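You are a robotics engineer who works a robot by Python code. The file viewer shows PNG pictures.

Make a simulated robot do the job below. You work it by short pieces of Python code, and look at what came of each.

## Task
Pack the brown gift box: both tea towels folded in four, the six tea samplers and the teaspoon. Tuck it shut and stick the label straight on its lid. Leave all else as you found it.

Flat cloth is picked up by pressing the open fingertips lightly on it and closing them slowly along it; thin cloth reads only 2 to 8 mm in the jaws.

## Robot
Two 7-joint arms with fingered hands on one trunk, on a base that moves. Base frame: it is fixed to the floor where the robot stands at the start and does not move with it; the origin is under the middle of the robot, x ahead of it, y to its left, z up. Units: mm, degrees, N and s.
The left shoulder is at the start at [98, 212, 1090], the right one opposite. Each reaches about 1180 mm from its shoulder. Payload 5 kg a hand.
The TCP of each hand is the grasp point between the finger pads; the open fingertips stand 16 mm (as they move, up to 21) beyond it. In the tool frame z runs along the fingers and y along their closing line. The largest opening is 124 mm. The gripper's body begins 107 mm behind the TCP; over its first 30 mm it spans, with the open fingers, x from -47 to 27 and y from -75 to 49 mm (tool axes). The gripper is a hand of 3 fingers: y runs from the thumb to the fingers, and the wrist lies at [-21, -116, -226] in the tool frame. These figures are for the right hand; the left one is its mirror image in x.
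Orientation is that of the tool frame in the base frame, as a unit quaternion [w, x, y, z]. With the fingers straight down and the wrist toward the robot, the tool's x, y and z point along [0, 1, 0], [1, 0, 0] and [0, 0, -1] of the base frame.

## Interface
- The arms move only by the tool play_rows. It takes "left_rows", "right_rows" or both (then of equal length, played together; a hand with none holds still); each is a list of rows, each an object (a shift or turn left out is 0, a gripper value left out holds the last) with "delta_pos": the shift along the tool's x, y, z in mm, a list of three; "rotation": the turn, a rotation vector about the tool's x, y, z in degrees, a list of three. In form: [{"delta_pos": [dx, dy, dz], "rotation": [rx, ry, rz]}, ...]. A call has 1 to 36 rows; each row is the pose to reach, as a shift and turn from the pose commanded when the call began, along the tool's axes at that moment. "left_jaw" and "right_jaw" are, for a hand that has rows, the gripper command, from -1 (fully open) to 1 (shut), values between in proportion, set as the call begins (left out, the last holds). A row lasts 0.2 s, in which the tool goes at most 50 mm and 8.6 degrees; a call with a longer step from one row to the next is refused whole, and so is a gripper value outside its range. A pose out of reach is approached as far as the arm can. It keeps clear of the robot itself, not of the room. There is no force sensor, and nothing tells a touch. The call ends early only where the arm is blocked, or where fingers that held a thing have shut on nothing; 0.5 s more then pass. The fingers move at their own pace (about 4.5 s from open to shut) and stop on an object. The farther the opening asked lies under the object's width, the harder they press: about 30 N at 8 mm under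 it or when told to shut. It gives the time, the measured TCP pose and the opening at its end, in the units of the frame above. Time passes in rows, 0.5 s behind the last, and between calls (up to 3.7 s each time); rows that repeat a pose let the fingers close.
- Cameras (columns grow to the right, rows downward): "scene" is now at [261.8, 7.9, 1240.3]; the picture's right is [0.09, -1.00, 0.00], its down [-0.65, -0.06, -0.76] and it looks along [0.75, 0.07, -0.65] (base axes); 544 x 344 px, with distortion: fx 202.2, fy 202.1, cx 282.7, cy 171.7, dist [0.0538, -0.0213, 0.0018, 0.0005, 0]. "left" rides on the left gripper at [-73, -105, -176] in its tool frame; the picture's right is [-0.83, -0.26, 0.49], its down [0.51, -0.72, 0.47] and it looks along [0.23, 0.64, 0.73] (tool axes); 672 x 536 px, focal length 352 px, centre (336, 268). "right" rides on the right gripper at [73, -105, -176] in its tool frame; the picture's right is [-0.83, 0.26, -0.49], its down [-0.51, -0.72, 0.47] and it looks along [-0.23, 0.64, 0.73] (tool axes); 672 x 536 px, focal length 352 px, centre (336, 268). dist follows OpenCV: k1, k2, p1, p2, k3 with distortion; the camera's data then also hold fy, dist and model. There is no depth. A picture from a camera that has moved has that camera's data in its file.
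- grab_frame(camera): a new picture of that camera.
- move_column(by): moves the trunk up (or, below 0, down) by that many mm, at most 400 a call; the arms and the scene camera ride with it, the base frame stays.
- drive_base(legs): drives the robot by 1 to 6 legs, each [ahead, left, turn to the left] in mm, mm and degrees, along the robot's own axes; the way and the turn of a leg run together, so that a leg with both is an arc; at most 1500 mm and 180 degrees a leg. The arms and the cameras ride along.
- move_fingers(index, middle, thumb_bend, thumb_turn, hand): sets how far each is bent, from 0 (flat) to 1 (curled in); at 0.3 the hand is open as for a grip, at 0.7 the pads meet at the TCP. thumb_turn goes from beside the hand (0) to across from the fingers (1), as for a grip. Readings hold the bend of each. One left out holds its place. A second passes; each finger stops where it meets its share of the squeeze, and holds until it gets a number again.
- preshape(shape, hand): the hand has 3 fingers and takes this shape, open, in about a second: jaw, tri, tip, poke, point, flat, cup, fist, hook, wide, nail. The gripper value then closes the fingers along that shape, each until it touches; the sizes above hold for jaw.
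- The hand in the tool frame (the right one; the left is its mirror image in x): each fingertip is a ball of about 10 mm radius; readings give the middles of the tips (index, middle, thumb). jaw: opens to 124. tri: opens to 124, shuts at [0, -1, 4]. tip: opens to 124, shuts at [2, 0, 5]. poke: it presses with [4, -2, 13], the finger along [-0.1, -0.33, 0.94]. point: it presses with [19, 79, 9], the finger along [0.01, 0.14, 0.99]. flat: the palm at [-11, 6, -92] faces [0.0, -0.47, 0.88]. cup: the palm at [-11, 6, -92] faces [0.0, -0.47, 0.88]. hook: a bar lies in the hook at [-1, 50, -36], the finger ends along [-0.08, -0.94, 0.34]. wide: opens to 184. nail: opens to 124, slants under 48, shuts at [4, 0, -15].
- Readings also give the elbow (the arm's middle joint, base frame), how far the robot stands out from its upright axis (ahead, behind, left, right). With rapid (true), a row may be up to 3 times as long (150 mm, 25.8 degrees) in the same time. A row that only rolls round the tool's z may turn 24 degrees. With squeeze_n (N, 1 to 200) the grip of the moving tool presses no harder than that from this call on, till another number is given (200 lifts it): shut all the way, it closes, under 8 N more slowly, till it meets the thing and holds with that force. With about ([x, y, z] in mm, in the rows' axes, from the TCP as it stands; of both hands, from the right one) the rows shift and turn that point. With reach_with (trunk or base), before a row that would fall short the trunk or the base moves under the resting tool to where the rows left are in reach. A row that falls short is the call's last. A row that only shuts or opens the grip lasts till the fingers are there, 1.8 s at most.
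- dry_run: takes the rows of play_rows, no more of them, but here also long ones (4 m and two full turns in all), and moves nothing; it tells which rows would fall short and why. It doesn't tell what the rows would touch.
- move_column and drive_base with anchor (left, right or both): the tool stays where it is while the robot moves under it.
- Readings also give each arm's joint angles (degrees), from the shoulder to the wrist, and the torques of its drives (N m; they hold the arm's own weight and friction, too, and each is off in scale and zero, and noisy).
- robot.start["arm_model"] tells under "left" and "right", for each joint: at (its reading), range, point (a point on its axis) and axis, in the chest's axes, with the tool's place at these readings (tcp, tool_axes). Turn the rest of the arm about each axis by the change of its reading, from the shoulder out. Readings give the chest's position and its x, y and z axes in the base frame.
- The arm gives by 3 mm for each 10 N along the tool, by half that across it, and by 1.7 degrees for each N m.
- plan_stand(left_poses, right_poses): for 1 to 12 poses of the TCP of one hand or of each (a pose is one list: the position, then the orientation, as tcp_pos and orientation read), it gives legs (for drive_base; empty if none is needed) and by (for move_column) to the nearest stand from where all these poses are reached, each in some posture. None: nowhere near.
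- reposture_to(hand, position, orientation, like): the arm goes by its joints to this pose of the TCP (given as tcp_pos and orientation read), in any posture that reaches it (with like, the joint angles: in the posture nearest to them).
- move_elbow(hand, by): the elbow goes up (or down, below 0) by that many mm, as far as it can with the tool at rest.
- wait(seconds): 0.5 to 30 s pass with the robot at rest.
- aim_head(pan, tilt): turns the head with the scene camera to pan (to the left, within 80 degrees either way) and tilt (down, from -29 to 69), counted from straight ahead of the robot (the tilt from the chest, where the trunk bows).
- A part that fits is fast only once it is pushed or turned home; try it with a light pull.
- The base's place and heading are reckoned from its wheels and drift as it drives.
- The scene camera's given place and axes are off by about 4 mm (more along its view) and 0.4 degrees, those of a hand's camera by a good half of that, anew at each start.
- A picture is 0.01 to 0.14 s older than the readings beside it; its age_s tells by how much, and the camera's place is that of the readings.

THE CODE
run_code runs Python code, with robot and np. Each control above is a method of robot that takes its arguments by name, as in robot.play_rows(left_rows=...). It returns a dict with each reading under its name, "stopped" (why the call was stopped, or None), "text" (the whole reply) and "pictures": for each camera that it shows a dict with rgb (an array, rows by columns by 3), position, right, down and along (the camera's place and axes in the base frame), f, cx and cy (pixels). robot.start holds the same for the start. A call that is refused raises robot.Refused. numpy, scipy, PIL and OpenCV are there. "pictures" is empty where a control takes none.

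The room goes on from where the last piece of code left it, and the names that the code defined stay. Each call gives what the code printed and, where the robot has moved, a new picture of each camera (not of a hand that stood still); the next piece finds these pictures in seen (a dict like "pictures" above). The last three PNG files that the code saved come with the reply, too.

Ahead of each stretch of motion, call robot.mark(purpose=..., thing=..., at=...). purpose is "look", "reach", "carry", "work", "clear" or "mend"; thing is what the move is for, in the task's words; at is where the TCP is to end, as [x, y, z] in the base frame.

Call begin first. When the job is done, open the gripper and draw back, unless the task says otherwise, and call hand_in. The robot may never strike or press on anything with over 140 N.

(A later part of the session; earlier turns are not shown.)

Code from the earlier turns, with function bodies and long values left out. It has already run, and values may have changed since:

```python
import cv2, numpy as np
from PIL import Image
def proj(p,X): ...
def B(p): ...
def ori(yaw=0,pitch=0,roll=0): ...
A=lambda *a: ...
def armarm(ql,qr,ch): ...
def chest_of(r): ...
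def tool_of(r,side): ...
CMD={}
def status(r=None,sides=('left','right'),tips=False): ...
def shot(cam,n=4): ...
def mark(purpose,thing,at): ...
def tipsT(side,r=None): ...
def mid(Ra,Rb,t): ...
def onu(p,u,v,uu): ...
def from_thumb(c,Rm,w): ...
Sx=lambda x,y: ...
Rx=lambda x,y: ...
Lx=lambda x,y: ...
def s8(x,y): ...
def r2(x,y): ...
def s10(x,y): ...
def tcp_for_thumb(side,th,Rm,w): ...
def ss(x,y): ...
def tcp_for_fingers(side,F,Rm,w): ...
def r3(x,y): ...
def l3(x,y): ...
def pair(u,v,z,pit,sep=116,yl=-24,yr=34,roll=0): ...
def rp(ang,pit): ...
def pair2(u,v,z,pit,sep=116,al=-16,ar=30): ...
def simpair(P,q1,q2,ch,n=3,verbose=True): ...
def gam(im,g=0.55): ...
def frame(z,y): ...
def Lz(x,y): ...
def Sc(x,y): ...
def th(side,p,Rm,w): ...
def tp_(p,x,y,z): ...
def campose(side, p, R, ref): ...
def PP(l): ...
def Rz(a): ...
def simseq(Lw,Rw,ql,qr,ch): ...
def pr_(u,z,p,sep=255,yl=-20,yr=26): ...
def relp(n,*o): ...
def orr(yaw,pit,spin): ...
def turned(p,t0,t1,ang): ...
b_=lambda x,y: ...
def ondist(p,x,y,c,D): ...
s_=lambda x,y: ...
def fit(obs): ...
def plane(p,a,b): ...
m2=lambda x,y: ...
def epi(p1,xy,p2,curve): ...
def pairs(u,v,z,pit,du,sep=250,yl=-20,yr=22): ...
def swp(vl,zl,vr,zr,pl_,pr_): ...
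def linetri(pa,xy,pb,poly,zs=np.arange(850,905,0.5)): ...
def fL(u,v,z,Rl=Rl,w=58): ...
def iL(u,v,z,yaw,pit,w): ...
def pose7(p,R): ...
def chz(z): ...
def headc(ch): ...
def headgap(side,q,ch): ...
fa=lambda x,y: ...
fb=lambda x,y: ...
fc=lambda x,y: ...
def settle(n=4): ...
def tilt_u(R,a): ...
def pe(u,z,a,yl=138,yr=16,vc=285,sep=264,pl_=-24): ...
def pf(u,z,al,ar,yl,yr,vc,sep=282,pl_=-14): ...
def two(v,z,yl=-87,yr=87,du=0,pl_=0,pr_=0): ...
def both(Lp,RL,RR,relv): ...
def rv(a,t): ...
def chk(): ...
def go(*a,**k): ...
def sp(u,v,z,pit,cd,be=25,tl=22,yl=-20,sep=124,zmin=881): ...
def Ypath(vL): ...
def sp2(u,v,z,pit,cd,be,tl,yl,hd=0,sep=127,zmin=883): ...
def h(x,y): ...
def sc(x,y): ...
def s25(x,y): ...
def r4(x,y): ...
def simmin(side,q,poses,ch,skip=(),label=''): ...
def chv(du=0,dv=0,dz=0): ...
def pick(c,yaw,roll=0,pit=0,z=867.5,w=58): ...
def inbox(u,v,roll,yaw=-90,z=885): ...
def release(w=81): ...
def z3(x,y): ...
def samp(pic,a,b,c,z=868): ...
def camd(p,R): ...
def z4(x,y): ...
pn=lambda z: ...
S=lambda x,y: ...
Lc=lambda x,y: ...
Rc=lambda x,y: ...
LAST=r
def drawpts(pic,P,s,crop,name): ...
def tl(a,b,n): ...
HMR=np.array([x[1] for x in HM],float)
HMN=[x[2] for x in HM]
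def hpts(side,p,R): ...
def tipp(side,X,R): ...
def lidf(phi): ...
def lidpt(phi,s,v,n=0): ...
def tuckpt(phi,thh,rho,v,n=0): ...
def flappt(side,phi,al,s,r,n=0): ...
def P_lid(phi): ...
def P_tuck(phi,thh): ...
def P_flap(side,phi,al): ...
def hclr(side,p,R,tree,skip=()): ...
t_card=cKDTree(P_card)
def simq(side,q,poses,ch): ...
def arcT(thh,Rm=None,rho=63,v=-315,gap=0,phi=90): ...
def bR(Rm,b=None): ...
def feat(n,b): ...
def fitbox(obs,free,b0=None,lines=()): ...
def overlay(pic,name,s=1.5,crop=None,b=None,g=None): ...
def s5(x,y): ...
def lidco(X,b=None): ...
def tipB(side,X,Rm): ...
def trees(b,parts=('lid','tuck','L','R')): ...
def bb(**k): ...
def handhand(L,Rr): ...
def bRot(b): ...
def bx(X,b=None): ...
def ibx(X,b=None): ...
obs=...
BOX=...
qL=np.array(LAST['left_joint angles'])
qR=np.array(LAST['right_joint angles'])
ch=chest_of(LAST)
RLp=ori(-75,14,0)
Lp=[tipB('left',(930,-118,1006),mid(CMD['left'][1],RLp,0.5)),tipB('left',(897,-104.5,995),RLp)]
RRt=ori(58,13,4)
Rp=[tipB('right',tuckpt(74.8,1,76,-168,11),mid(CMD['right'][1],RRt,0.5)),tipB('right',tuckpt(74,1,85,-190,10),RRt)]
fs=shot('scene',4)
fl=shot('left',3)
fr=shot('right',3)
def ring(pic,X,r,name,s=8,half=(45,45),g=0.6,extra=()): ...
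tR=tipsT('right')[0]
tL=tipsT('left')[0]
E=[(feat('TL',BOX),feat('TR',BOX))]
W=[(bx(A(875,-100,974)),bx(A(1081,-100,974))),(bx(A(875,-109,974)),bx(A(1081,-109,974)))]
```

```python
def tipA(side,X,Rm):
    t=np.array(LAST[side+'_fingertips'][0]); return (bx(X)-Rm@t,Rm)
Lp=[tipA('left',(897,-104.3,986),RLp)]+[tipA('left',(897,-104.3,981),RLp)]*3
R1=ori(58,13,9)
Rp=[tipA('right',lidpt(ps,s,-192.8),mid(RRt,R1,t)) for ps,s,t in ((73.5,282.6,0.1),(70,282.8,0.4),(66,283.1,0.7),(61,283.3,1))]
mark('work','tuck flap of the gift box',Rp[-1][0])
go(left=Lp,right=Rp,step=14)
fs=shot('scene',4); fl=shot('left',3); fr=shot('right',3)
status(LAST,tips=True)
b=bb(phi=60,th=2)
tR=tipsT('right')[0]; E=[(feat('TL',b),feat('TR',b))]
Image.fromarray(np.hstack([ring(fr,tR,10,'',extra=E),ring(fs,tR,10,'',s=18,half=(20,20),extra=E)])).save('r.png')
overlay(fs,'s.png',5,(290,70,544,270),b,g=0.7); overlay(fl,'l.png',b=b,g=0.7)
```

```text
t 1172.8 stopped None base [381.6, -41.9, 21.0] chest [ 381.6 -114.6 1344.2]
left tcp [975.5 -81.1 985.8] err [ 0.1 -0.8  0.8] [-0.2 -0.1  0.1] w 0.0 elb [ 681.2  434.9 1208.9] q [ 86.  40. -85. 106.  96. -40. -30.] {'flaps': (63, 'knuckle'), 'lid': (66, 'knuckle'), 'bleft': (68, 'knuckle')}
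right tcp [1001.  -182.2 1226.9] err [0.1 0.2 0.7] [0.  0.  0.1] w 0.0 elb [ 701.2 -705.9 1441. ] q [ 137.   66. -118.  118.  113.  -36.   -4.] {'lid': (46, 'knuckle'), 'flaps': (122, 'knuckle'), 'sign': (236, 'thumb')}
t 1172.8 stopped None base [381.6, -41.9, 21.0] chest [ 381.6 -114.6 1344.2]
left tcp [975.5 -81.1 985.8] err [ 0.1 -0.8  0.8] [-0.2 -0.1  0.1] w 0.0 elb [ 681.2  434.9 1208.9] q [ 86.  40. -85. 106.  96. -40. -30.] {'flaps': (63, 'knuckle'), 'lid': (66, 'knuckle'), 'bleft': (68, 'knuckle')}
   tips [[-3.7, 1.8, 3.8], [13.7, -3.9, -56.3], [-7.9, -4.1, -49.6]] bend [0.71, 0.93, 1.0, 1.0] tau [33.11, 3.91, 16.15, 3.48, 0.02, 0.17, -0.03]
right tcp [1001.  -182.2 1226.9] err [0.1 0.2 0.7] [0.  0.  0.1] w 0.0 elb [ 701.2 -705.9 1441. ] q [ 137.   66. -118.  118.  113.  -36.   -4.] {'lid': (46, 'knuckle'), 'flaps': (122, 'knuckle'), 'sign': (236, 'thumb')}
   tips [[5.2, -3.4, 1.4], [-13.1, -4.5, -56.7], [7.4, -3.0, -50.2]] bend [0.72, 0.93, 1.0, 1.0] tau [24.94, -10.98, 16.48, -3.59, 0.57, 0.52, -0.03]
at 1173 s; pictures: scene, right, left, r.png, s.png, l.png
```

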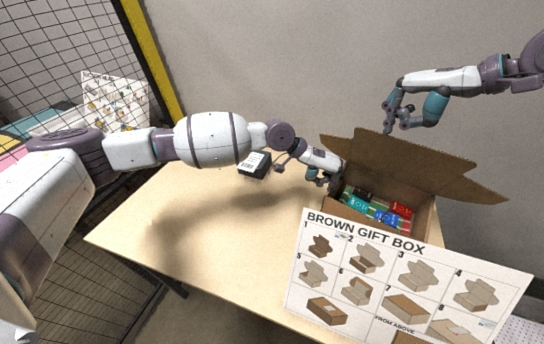

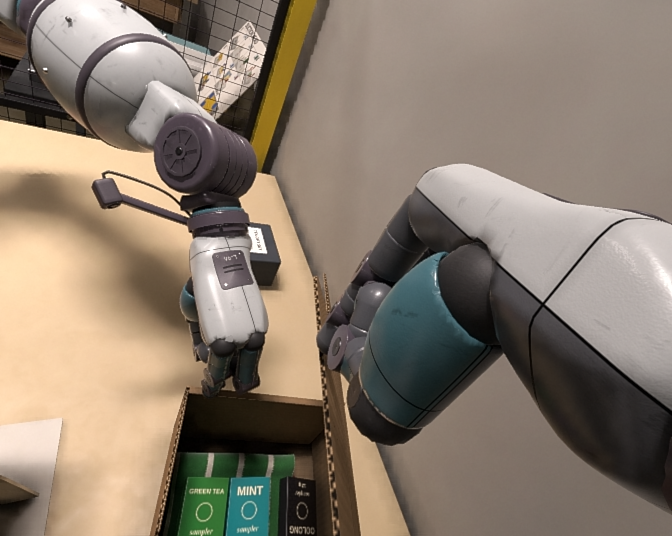

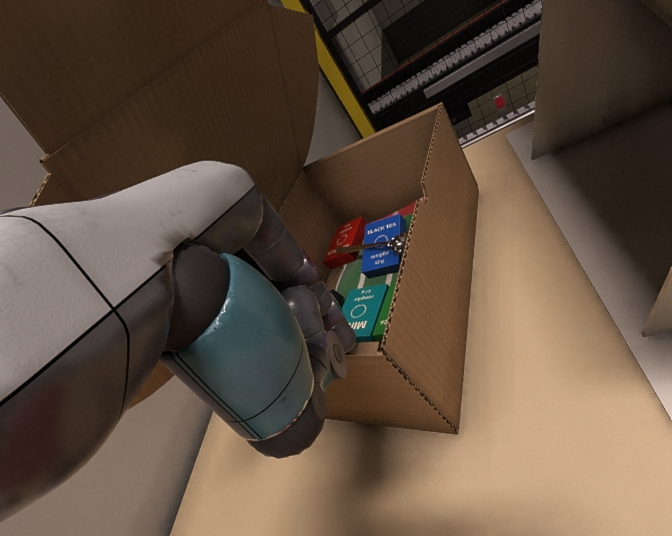

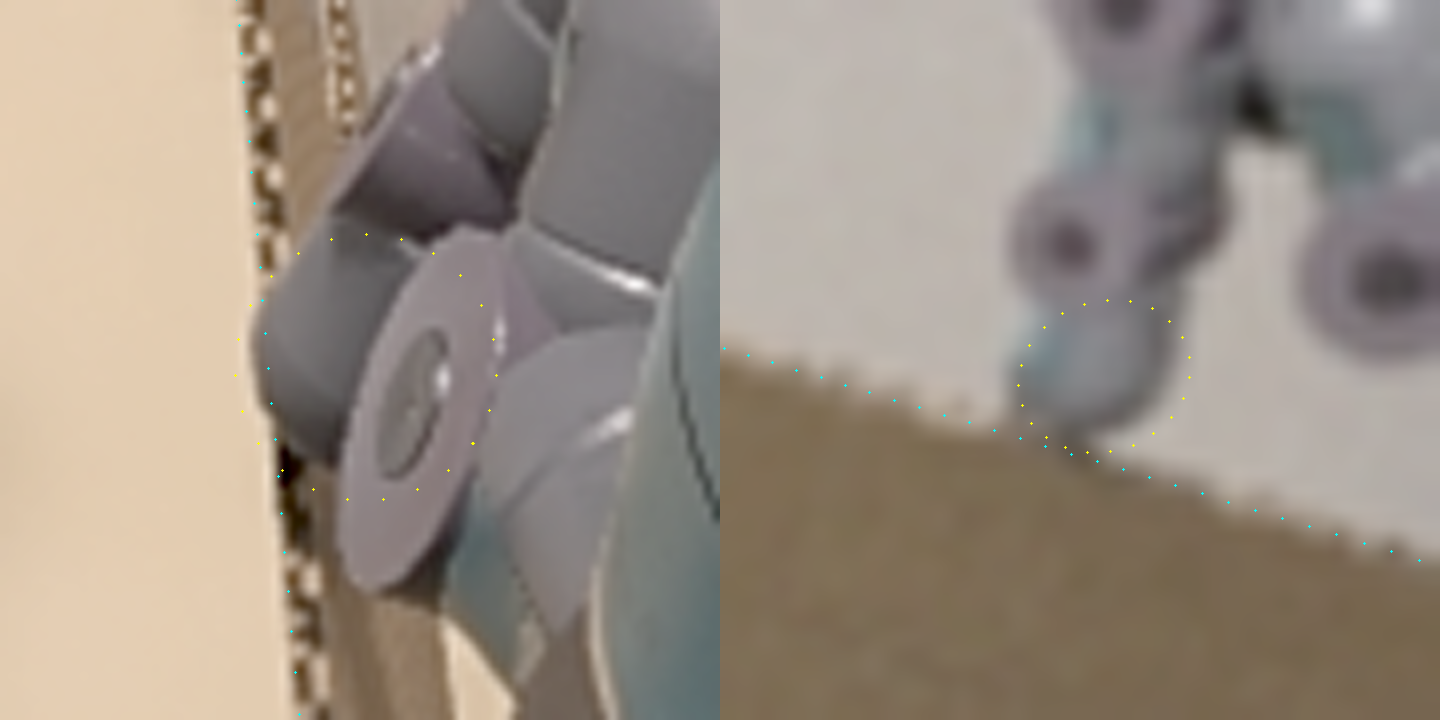

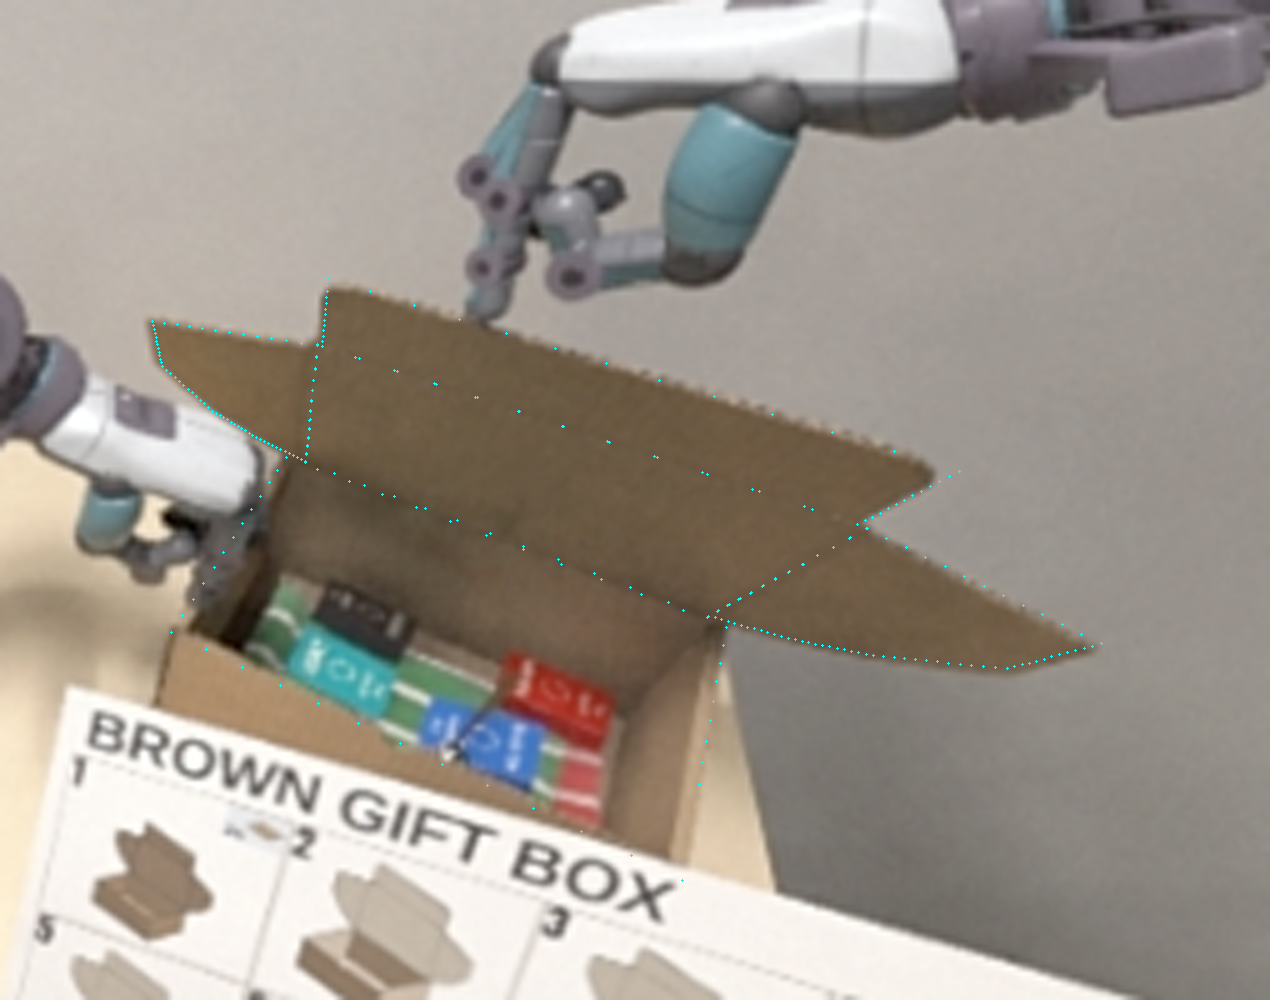

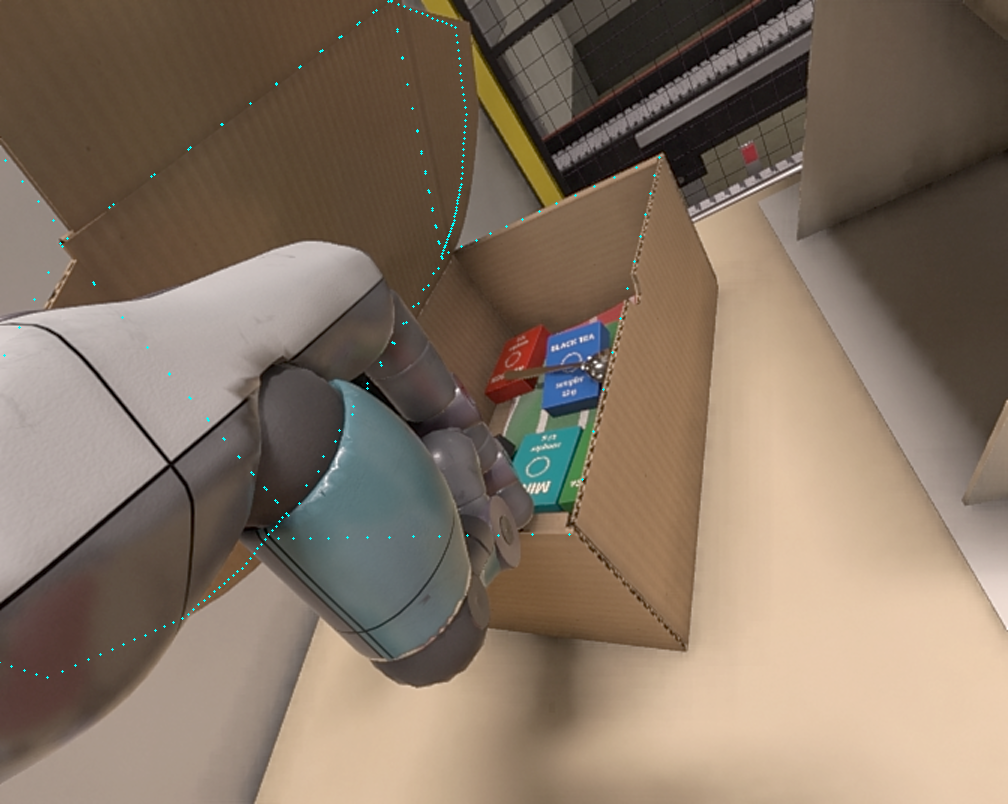

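```python
R2=ori(58,20,12)
Lp=[tipA('left',(897,-104.0,978),RLp)]*4
Rp=[tipA('right',lidpt(61,s,-192.8),mid(R1,R2,t)) for s,t in ((281,0.5),(277,1),(273,1),(269,1))]
mark('work','tuck flap of the gift box',Rp[-1][0])
go(left=Lp,right=Rp,step=4,deg=5)
fs=shot('scene',4); fl=shot('left',3); fr=shot('right',3)
status(LAST,tips=True)
b=bb(phi=66,th=22)
tR=tipsT('right')[0]; E=[(feat('TL',b),feat('TR',b))]
Image.fromarray(np.hstack([ring(fr,tR,10,'',extra=E),ring(fs,tR,10,'',s=18,half=(20,20),extra=E)])).save('r.png')
overlay(fs,'s.png',5,(290,70,544,270),b,g=0.7); overlay(fl,'l.png',b=b,g=0.7)
```

```text
t 1174.3 stopped None base [381.7, -41.8, 21.1] chest [ 381.4 -114.6 1344.4]
left tcp [974.5 -80.5 985.4] err [ 0.1 -0.6  4.1] [-0.4 -0.2  0.1] w 0.0 elb [ 680.5  436.1 1207.9] q [ 86.  40. -85. 107.  96. -39. -30.] {'flaps': (63, 'knuckle'), 'lid': (67, 'knuckle'), 'bleft': (69, 'knuckle')}
right tcp [1009.  -183.5 1212.7] err [ 0.3 -0.6 -0. ] [ 0.  -0.2  0. ] w 0.0 elb [ 692.6 -718.3 1411.9] q [ 131.   69. -115.  118.  121.  -29.  -15.] {'lid': (31, 'knuckle'), 'flaps': (106, 'knuckle'), 'sign': (218, 'fore')}
t 1174.3 stopped None base [381.7, -41.8, 21.1] chest [ 381.4 -114.6 1344.4]
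left tcp [974.5 -80.5 985.4] err [ 0.1 -0.6  4.1] [-0.4 -0.2  0.1] w 0.0 elb [ 680.5  436.1 1207.9] q [ 86.  40. -85. 107.  96. -39. -30.] {'flaps': (63, 'knuckle'), 'lid': (67, 'knuckle'), 'bleft': (69, 'knuckle')}
   tips [[-4.1, 1.4, 4.5], [13.7, -3.9, -56.3], [-7.9, -4.1, -49.6]] bend [0.71, 0.93, 1.0, 1.0] tau [30.03, 5.27, 12.57, 2.91, -0.4, -0.8, -0.07]
right tcp [1009.  -183.5 1212.7] err [ 0.3 -0.6 -0. ] [ 0.  -0.2  0. ] w 0.0 elb [ 692.6 -718.3 1411.9] q [ 131.   69. -115.  118.  121.  -29.  -15.] {'lid': (31, 'knuckle'), 'flaps': (106, 'knuckle'), 'sign': (218, 'fore')}
   tips [[6.5, -6.7, 1.1], [-13.1, -4.5, -56.7], [8.2, -3.8, -50.1]] bend [0.73, 0.93, 1.0, 1.0] tau [26.22, -8.58, 17.09, -1.68, 0.68, 0.68, 0.24]
at 1174 s; pictures: scene, right, r.png, s.png, l.png
```

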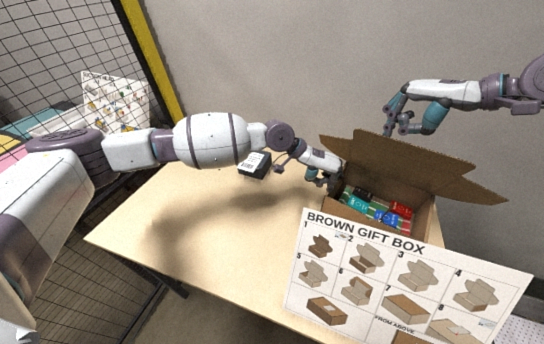

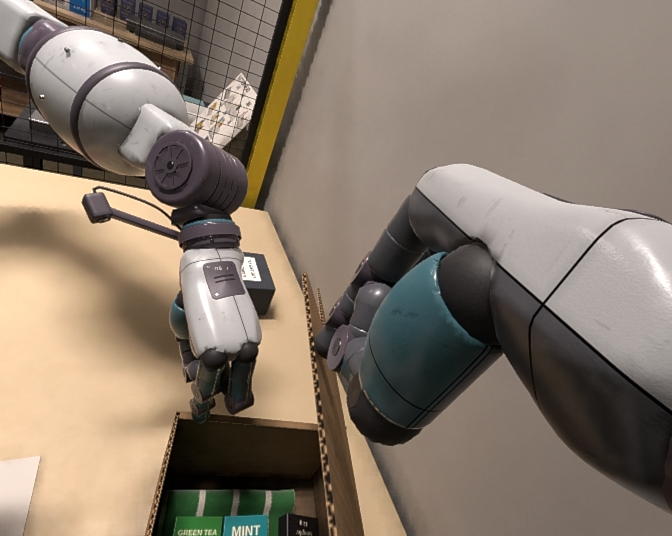

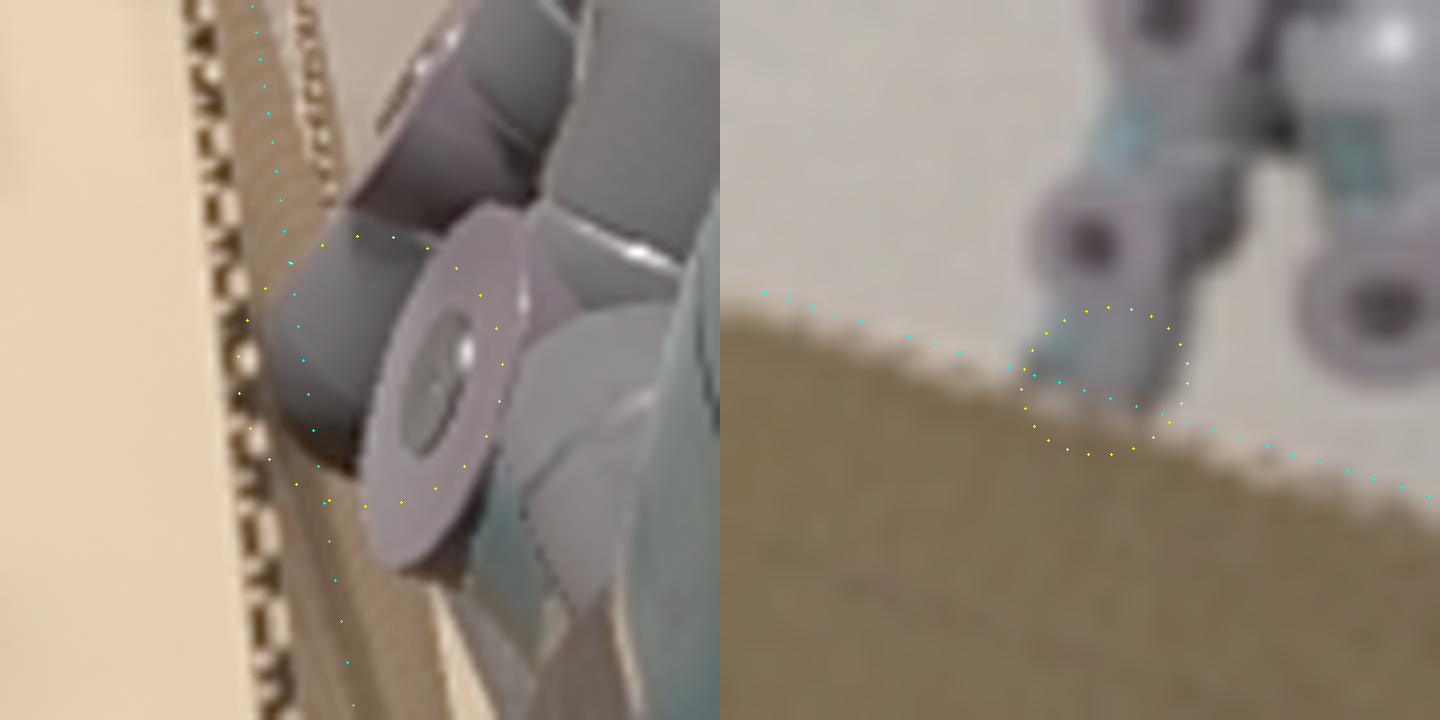

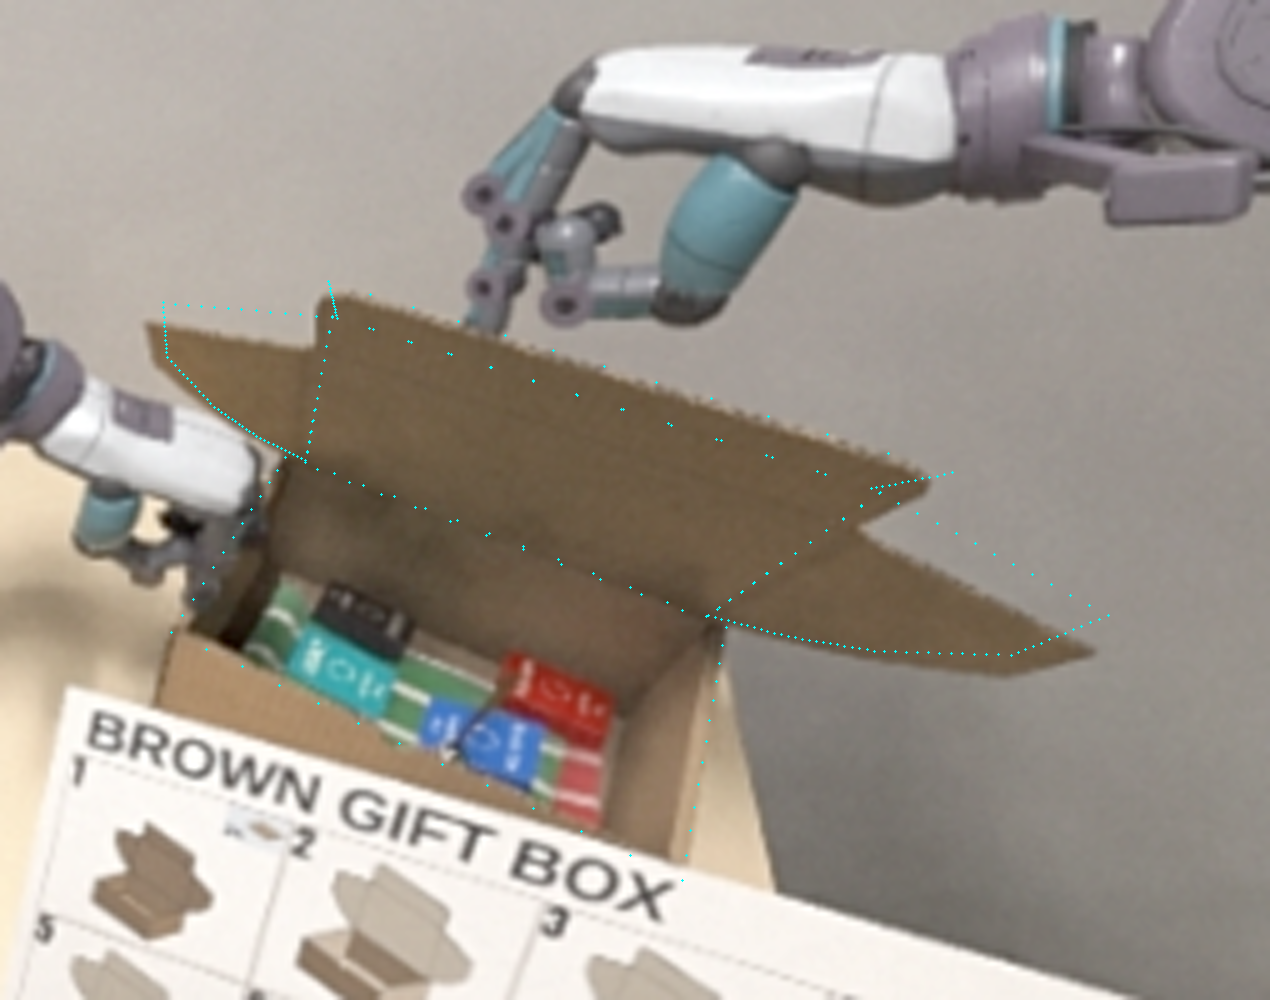

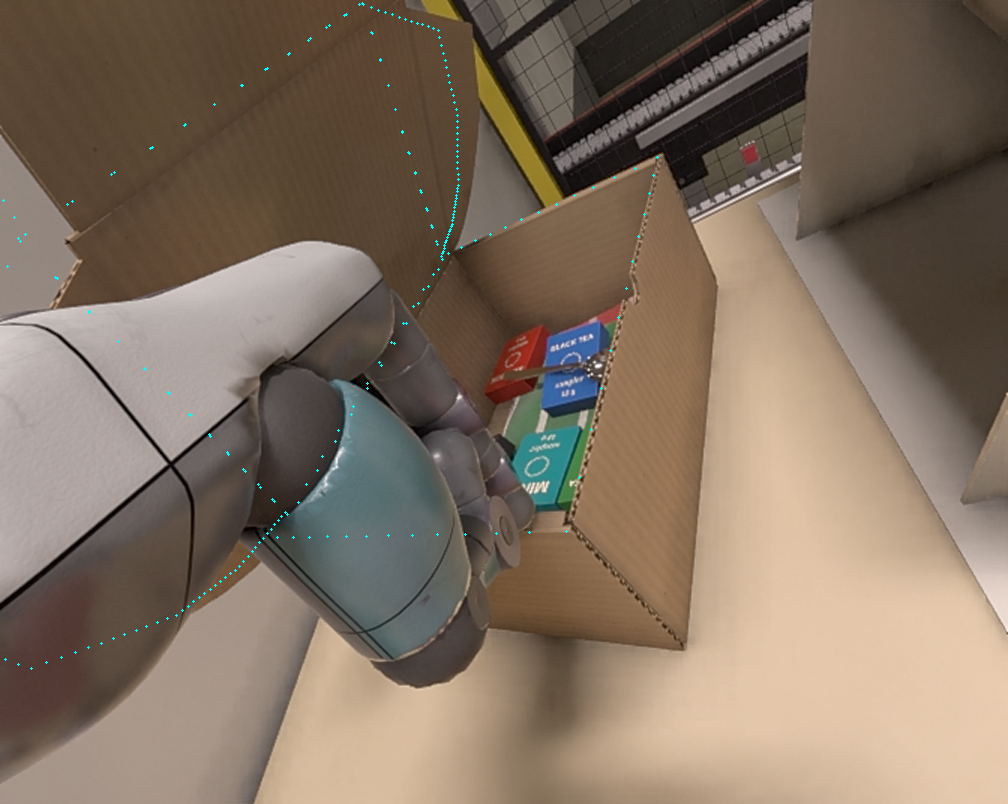

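```python
qL=np.array(LAST['left_joint angles']); qR=np.array(LAST['right_joint angles']); ch=chest_of(LAST)
VP=-275
def pin(phi,thh,pit,rho=56,v=None,tilt=0):
    return (bx(tuckpt(phi,thh,rho,VP if v is None else v)),bR(ori(0,pit,tilt)))
for tilt in (0,15):
    print('tilt',tilt)
    path=[tipA('right',lidpt(72,290,-205),ori(50,20,8)),tipA('right',lidpt(76,318,-240),ori(25,18,8)),pin(74,0,16,110,tilt=tilt),pin(74,0,16,tilt=tilt),pin(78,10,46,tilt=tilt),pin(86,30,52,tilt=tilt),pin(98,60,58,tilt=tilt),pin(106,85,63,tilt=tilt),pin(110,102,70,tilt=tilt)]
    q=qR
    for pz in path:
        q=simmin('right',q,[pz],ch,skip=('lid','flaps')); print('      armarm',armarm(qL,q,ch))
```

```text
tilt 0
 [1048 -204 1254] err 0 q [ 140   68 -120  117  107  -29    3] elb [ 685 -717 1440] {}
      armarm (245, 'knuckle', 'knuckle')
 [1051 -245 1287] err 0 q [ 151   70 -126  124   73  -41   52] elb [ 655 -729 1463] {}
      armarm (289, 'knuckle', 'thumb')
 [1027 -274 1271] err 0 q [ 153   56 -126  132   58  -82   99] elb [ 708 -663 1535] {}
      armarm (261, 'knuckle', 'thumb')
 [1041 -277 1219] err 0 q [ 148   56 -129  132   51  -80  102] elb [ 724 -660 1516] {}
      armarm (221, 'knuckle', 'thumb')
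 [1049 -279 1221] err 0 q [ 141   52 -137  140   12  -98  119] elb [ 764 -631 1498] {}
      armarm (170, 'palm', 'cam')
 [1065 -283 1219] err 0 q [ 139   50 -140  138    5 -101  121] elb [ 775 -623 1491] {}
      armarm (149, 'palm', 'cam')
 [1093 -290 1206] err 0 q [ 135   49 -143  134   -4 -102  124] elb [ 791 -611 1478] {}
      armarm (119, 'knuckle', 'cam')
 [1111 -295 1185] err 0 q [ 131   47 -145  130  -10 -105  127] elb [ 808 -596 1461] {'sign': (50, 'fore')}
      armarm (85, 'knuckle', 'cam')
 [1121 -297 1169] err 0 q [ 126   45 -146  126  -18 -110  129] elb [ 826 -582 1435] {'sign': (35, 'fore')}
      armarm (57, 'knuckle', 'cam')
tilt 15
 [1048 -204 1254] err 0 q [ 140   68 -120  117  107  -29    3] elb [ 685 -717 1440] {}
      armarm (245, 'knuckle', 'knuckle')
 [1051 -245 1287] err 0 q [ 151   70 -126  124   73  -41   52] elb [ 655 -729 1463] {}
      armarm (289, 'knuckle', 'thumb')
 [1027 -274 1271] err 0 q [ 151   67 -125  135   52  -71  101] elb [ 670 -715 1477] {}
      armarm (272, 'knuckle', 'thumb')
 [1041 -277 1219] err 0 q [ 146   67 -127  134   45  -68  105] elb [ 682 -713 1461] {}
      armarm (234, 'knuckle', 'thumb')
 [1049 -279 1221] err 0 q [ 136   66 -133  141   -1  -82  118] elb [ 705 -707 1428] {}
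      armarm (201, 'knuckle', 'thumb')
 [1065 -283 1219] err 0 q [ 133   65 -134  139  -10  -83  120] elb [ 714 -702 1421] {}
      armarm (192, 'knuckle', 'cam')
 [1093 -290 1206] err 0 q [ 129   63 -136  135  -19  -84  124] elb [ 729 -692 1411] {}
      armarm (158, 'knuckle', 'cam')
 [1111 -295 1185] err 0 q [ 125   61 -137  131  -27  -87  127] elb [ 746 -681 1398] {'sign': (44, 'fore')}
      armarm (129, 'knuckle', 'cam')
 [1121 -297 1169] err 0 q [ 121   58 -139  126  -36  -92  130] elb [ 765 -666 1383] {'sign': (32, 'fore')}
      armarm (105, 'knuckle', 'cam')
at 1174 s; pictures: none, as the robot has not moved
```

```python
VP=-262; TILT=20
Rp=[tipA('right',lidpt(67,277,-197),ori(54,20,11)),tipA('right',lidpt(75,285,-205),ori(48,19,11)),tipA('right',lidpt(78,312,-230),ori(36,18,12)),tipA('right',lidpt(76,325,-255),ori(22,17,14))]
simmin('right',qR,Rp,ch,skip=('lid','flaps'))
mark('mend','tuck flap of the gift box (take it in a pinch)',pin(74,0,16,tilt=TILT)[0])
go(right=Rp,step=30)
r=robot.preshape(shape='jaw',hand='right'); LAST=r
pz=pin(74,0,16,108,v=VP-12,tilt=TILT)
go(right=[pz],wr=46,step=20,deg=5)
fs=shot('scene',4); fl=shot('left',3); fr=shot('right',3)
status(LAST,tips=True)
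b=bb(phi=72,th=0)
overlay(fs,'s.png',5,(290,40,544,240),b,g=0.7); overlay(fl,'l.png',b=b,g=0.7); overlay(fr,'r.png',b=b,g=0.7)
```

```text
[1032 -191 1233] err 0 q [ 135   68 -117  116  116  -29   -8] elb [ 692 -716 1425] {}
 [1064 -208 1253] err 0 q [ 138   67 -119  114  112  -30    0] elb [ 693 -712 1440] {}
 [1066 -236 1283] err 0 q [ 147   69 -124  117   97  -33   23] elb [ 666 -724 1455] {}
 [1046 -259 1293] err 0 q [ 153   73 -127  123   79  -40   49] elb [ 638 -741 1450] {}
t 1176.5 stopped None base [381.6, -41.8, 21.1] chest [ 381.1 -114.4 1344.6]
right tcp [1046.4 -259.3 1292.5] err [ 0.3 -0.1 -0.3] [ 0.1 -0.   0.1] w 0.0 elb [ 643.7 -743.1 1428. ] q [ 144.   74. -117.  123.   78.  -43.   48.] {'lid': (87, 'knuckle'), 'flaps': (176, 'knuckle'), 'wall': (202, 'knuckle')}
t 1179.7 stopped None base [381.6, -41.8, 21.0] chest [ 381.  -114.8 1344.4]
right tcp [1027.4 -273.3 1269.6] err [-0.2 -0.6  0.4] [ 0.5 -0.1  0.2] w 46.2 elb [ 660.3 -732.4 1436. ] q [ 143.   72. -117.  135.   50.  -68.  100.] {'lid': (74, 'knuckle'), 'flaps': (157, 'knuckle'), 'wall': (237, 'knuckle')}
t 1179.7 stopped None base [381.6, -41.8, 21.0] chest [ 381.  -114.8 1344.4]
left tcp [973.5 -81.  986. ] err [-1.  -1.2  4.7] [-0.3 -0.  -0.1] w 0.0 elb [ 680.6  436.2 1209.1] q [ 86.  40. -85. 107.  96. -39. -30.] {'flaps': (63, 'knuckle'), 'lid': (67, 'knuckle'), 'bleft': (69, 'knuckle')}
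   tips [[-5.9, -6.8, -0.1], [13.7, -3.9, -56.3], [-7.6, -4.3, -50.2]] bend [0.74, 0.93, 1.0, 1.0] tau [29.79, 6.24, 12.51, 1.3, -0.94, -0.57, -0.3]
right tcp [1027.4 -273.3 1269.6] err [-0.2 -0.6  0.4] [ 0.5 -0.1  0.2] w 46.2 elb [ 660.3 -732.4 1436. ] q [ 143.   72. -117.  135.   50.  -68.  100.] {'lid': (74, 'knuckle'), 'flaps': (157, 'knuckle'), 'wall': (237, 'knuckle')}
   tips [[8.4, 31.5, 5.1], [-14.7, 32.0, 5.2], [-0.2, -34.4, 3.3]] bend [0.56, 0.56, 0.55, 1.0] tau [22.08, -13.76, 15.85, -4.5, -1.26, -0.37, 0.1]
at 1180 s; pictures: scene, right, s.png, l.png, r.png
```

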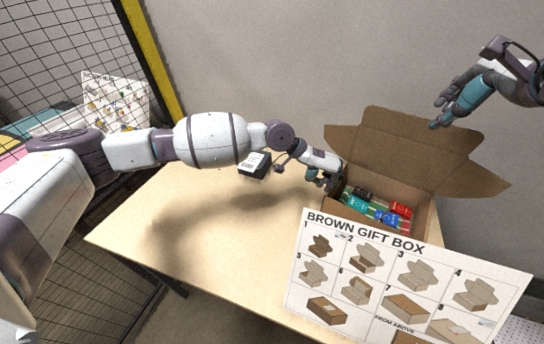

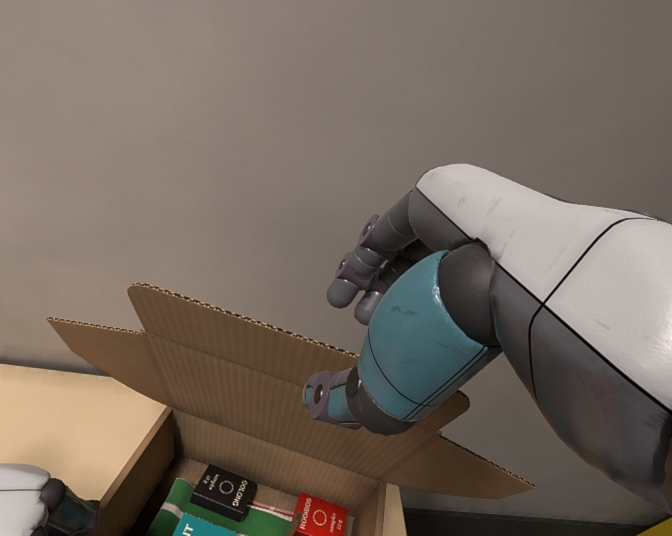

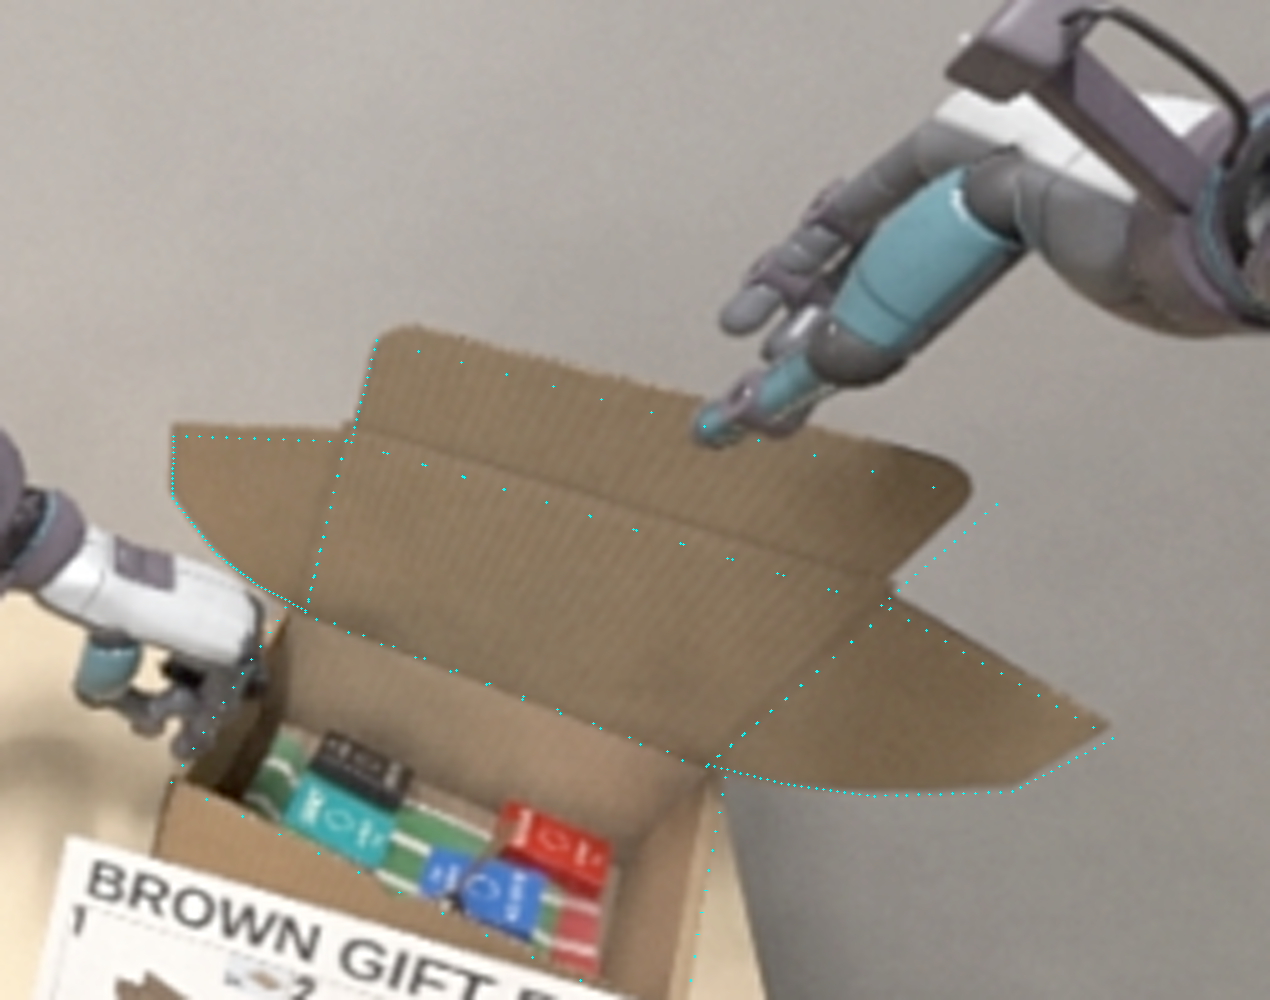

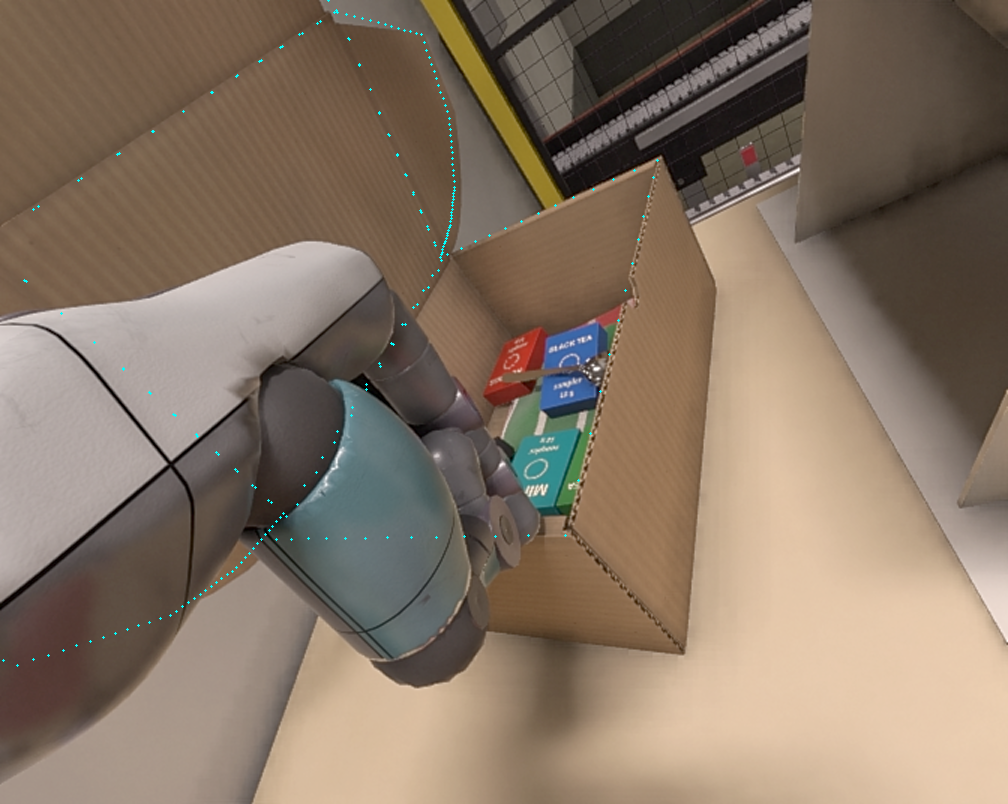

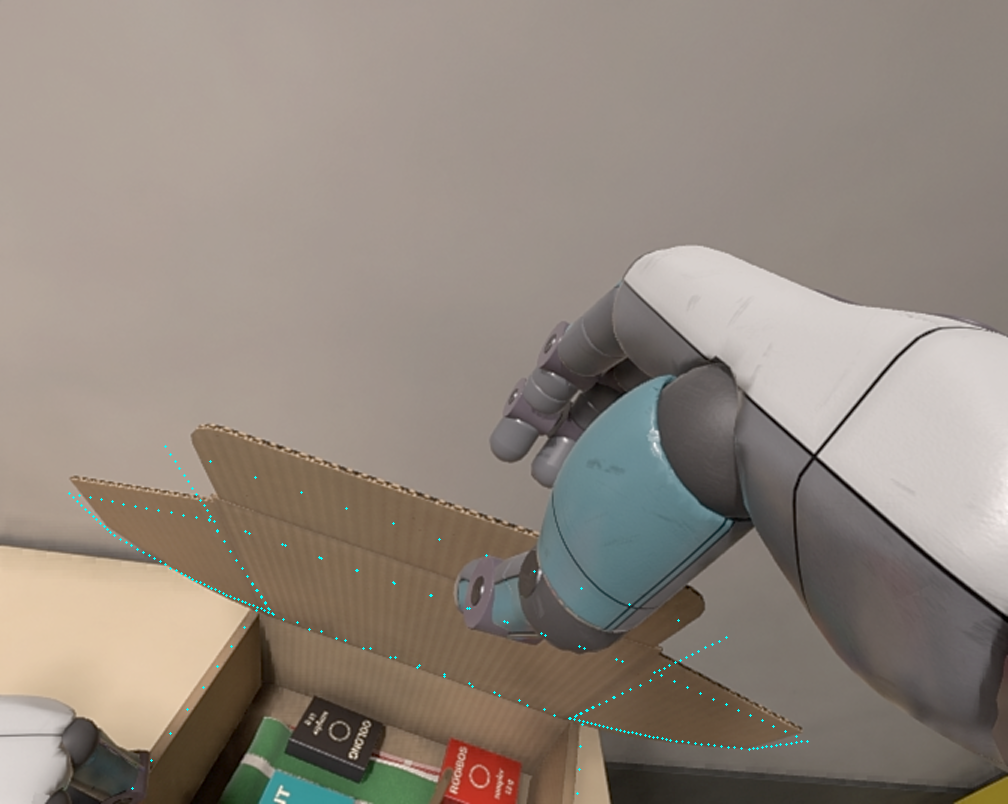

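```python
def s5b(x,y): return (x/5+290-.5,y/5+40-.5)
obs=[(fl,'FLt',*h(573,534)),(fl,'FLb',*h(684,653)),(fl,'FRt',*h(660,157)),(fl,'FRb',*h(716,288)),(fl,'CR',*h(331,17)),(fl,'R1',*h(422,37)),
     (fr,'L1',*h(72,478)),(fr,'CL',*h(213,497)),(fr,'CR',*h(660,649)),(fr,'R1',*h(802,730)),(fr,'HL',*h(260,611)),(fr,'HR',*h(580,722)),
     (fs,'FLt',*s5b(172,778)),(fs,'CR',*s5b(892,582)),(fs,'R1',*s5b(1110,725)),(fs,'L1',*s5b(172,426)),(fs,'CL',*s5b(348,424))]
BOX=fitbox(obs,['du','dv','yaw','phi','th','aR','aL'],lines=[(fs,'TL','TR',*s5b(500,347)),(fs,'TL','TR',*s5b(870,444)),(fr,'TL','TR',*h(300,456)),(fr,'TL','TR',*h(500,522))])
tL=tipsT('left')[0]; print(ibx(tL),lidco(CMD['right'][0]))
W=[(bx(A(875,-100,974)),bx(A(1081,-100,974))),(bx(A(875,-109,974)),bx(A(1081,-109,974)))]
Image.fromarray(np.hstack([ring(fl,tL,10,'',extra=W),ring(fs,tL,10,'',s=18,half=(20,20),extra=W)])).save('l.png')
overlay(fr,'r.png',g=0.7)
```

```text
{'du': 35.9, 'dv': 7.2, 'yaw': -13.8, 'phi': 76.0, 'th': 0.7, 'aL': -0.4, 'aR': 0.2, 'dz': 0.0, 'pit': 0.0, 'rol': 0.0}
[('lFLt', 1.9), ('lFLb', 2.8), ('lFRt', 2.1), ('lFRb', 2.9), ('lCR', 7.0), ('lR1', 4.7), ('rL1', 2.3), ('rCL', 3.2), ('rCR', 0.5), ('rR1', 1.6), ('rHL', 4.1), ('rHR', 10.9), ('sFLt', 4.5), ('sCR', 2.9), ('sR1', 2.9), ('sL1', 2.2), ('sCL', 2.3)] [ 0.5 -1.   0.1  0.3]
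[892.2 -99.5 984.4] [ 304.5 -275.7   -9.1]
at 1180 s; pictures: l.png, r.png
```

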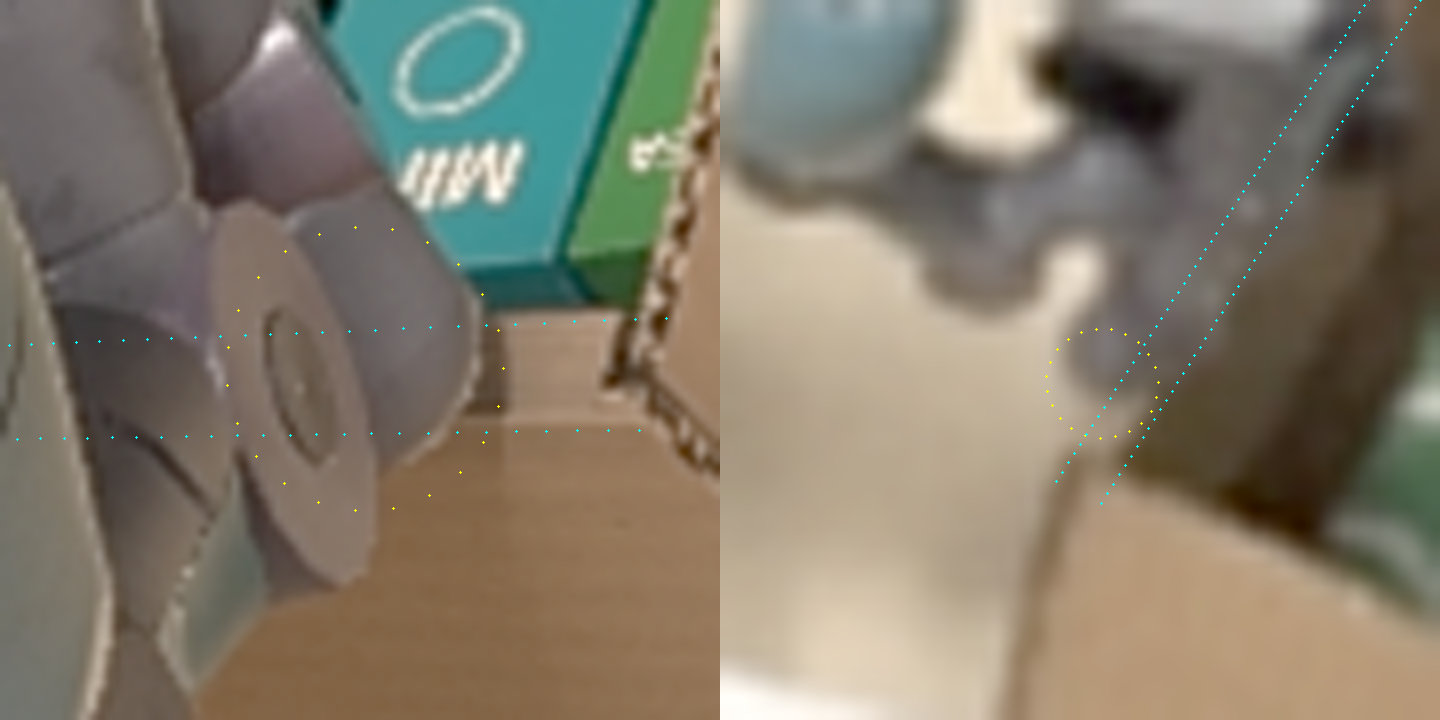

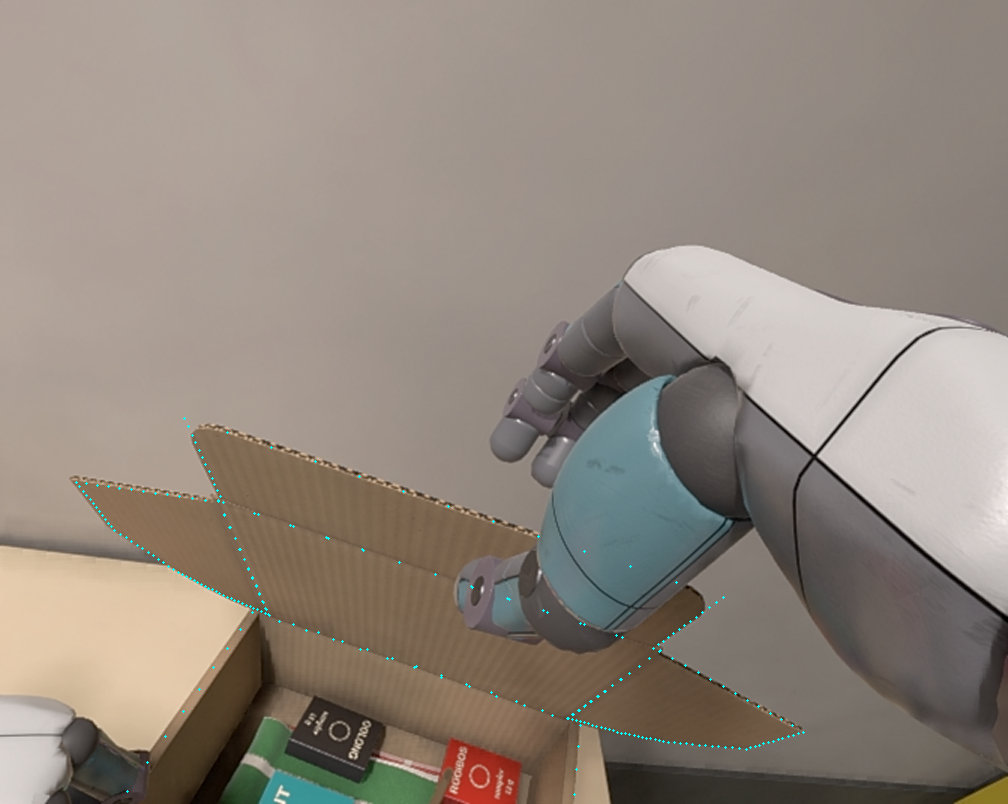

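```python
Rp=[pin(76,0.7,15,85,v=VP-7,tilt=TILT),pin(76,0.7,15,56,tilt=TILT)]
mark('reach','tuck flap of the gift box',Rp[-1][0])
go(right=Rp,step=16,wr=30)
```

```text
t 1181.3 stopped None base [381.6, -41.8, 21.1] chest [ 380.1 -114.6 1345.5]
right tcp [1050.4 -264.5 1221.5] err [-0.6 -0.2  0.2] [ 0.2  0.  -0.1] w 28.6 elb [ 683.3 -719.6 1433.1] q [ 138.   69. -119.  133.   44.  -65.  104.] {'lid': (21, 'knuckle'), 'flaps': (105, 'knuckle'), 'wall': (212, 'knuckle')}
at 1181 s; pictures: scene, right
```

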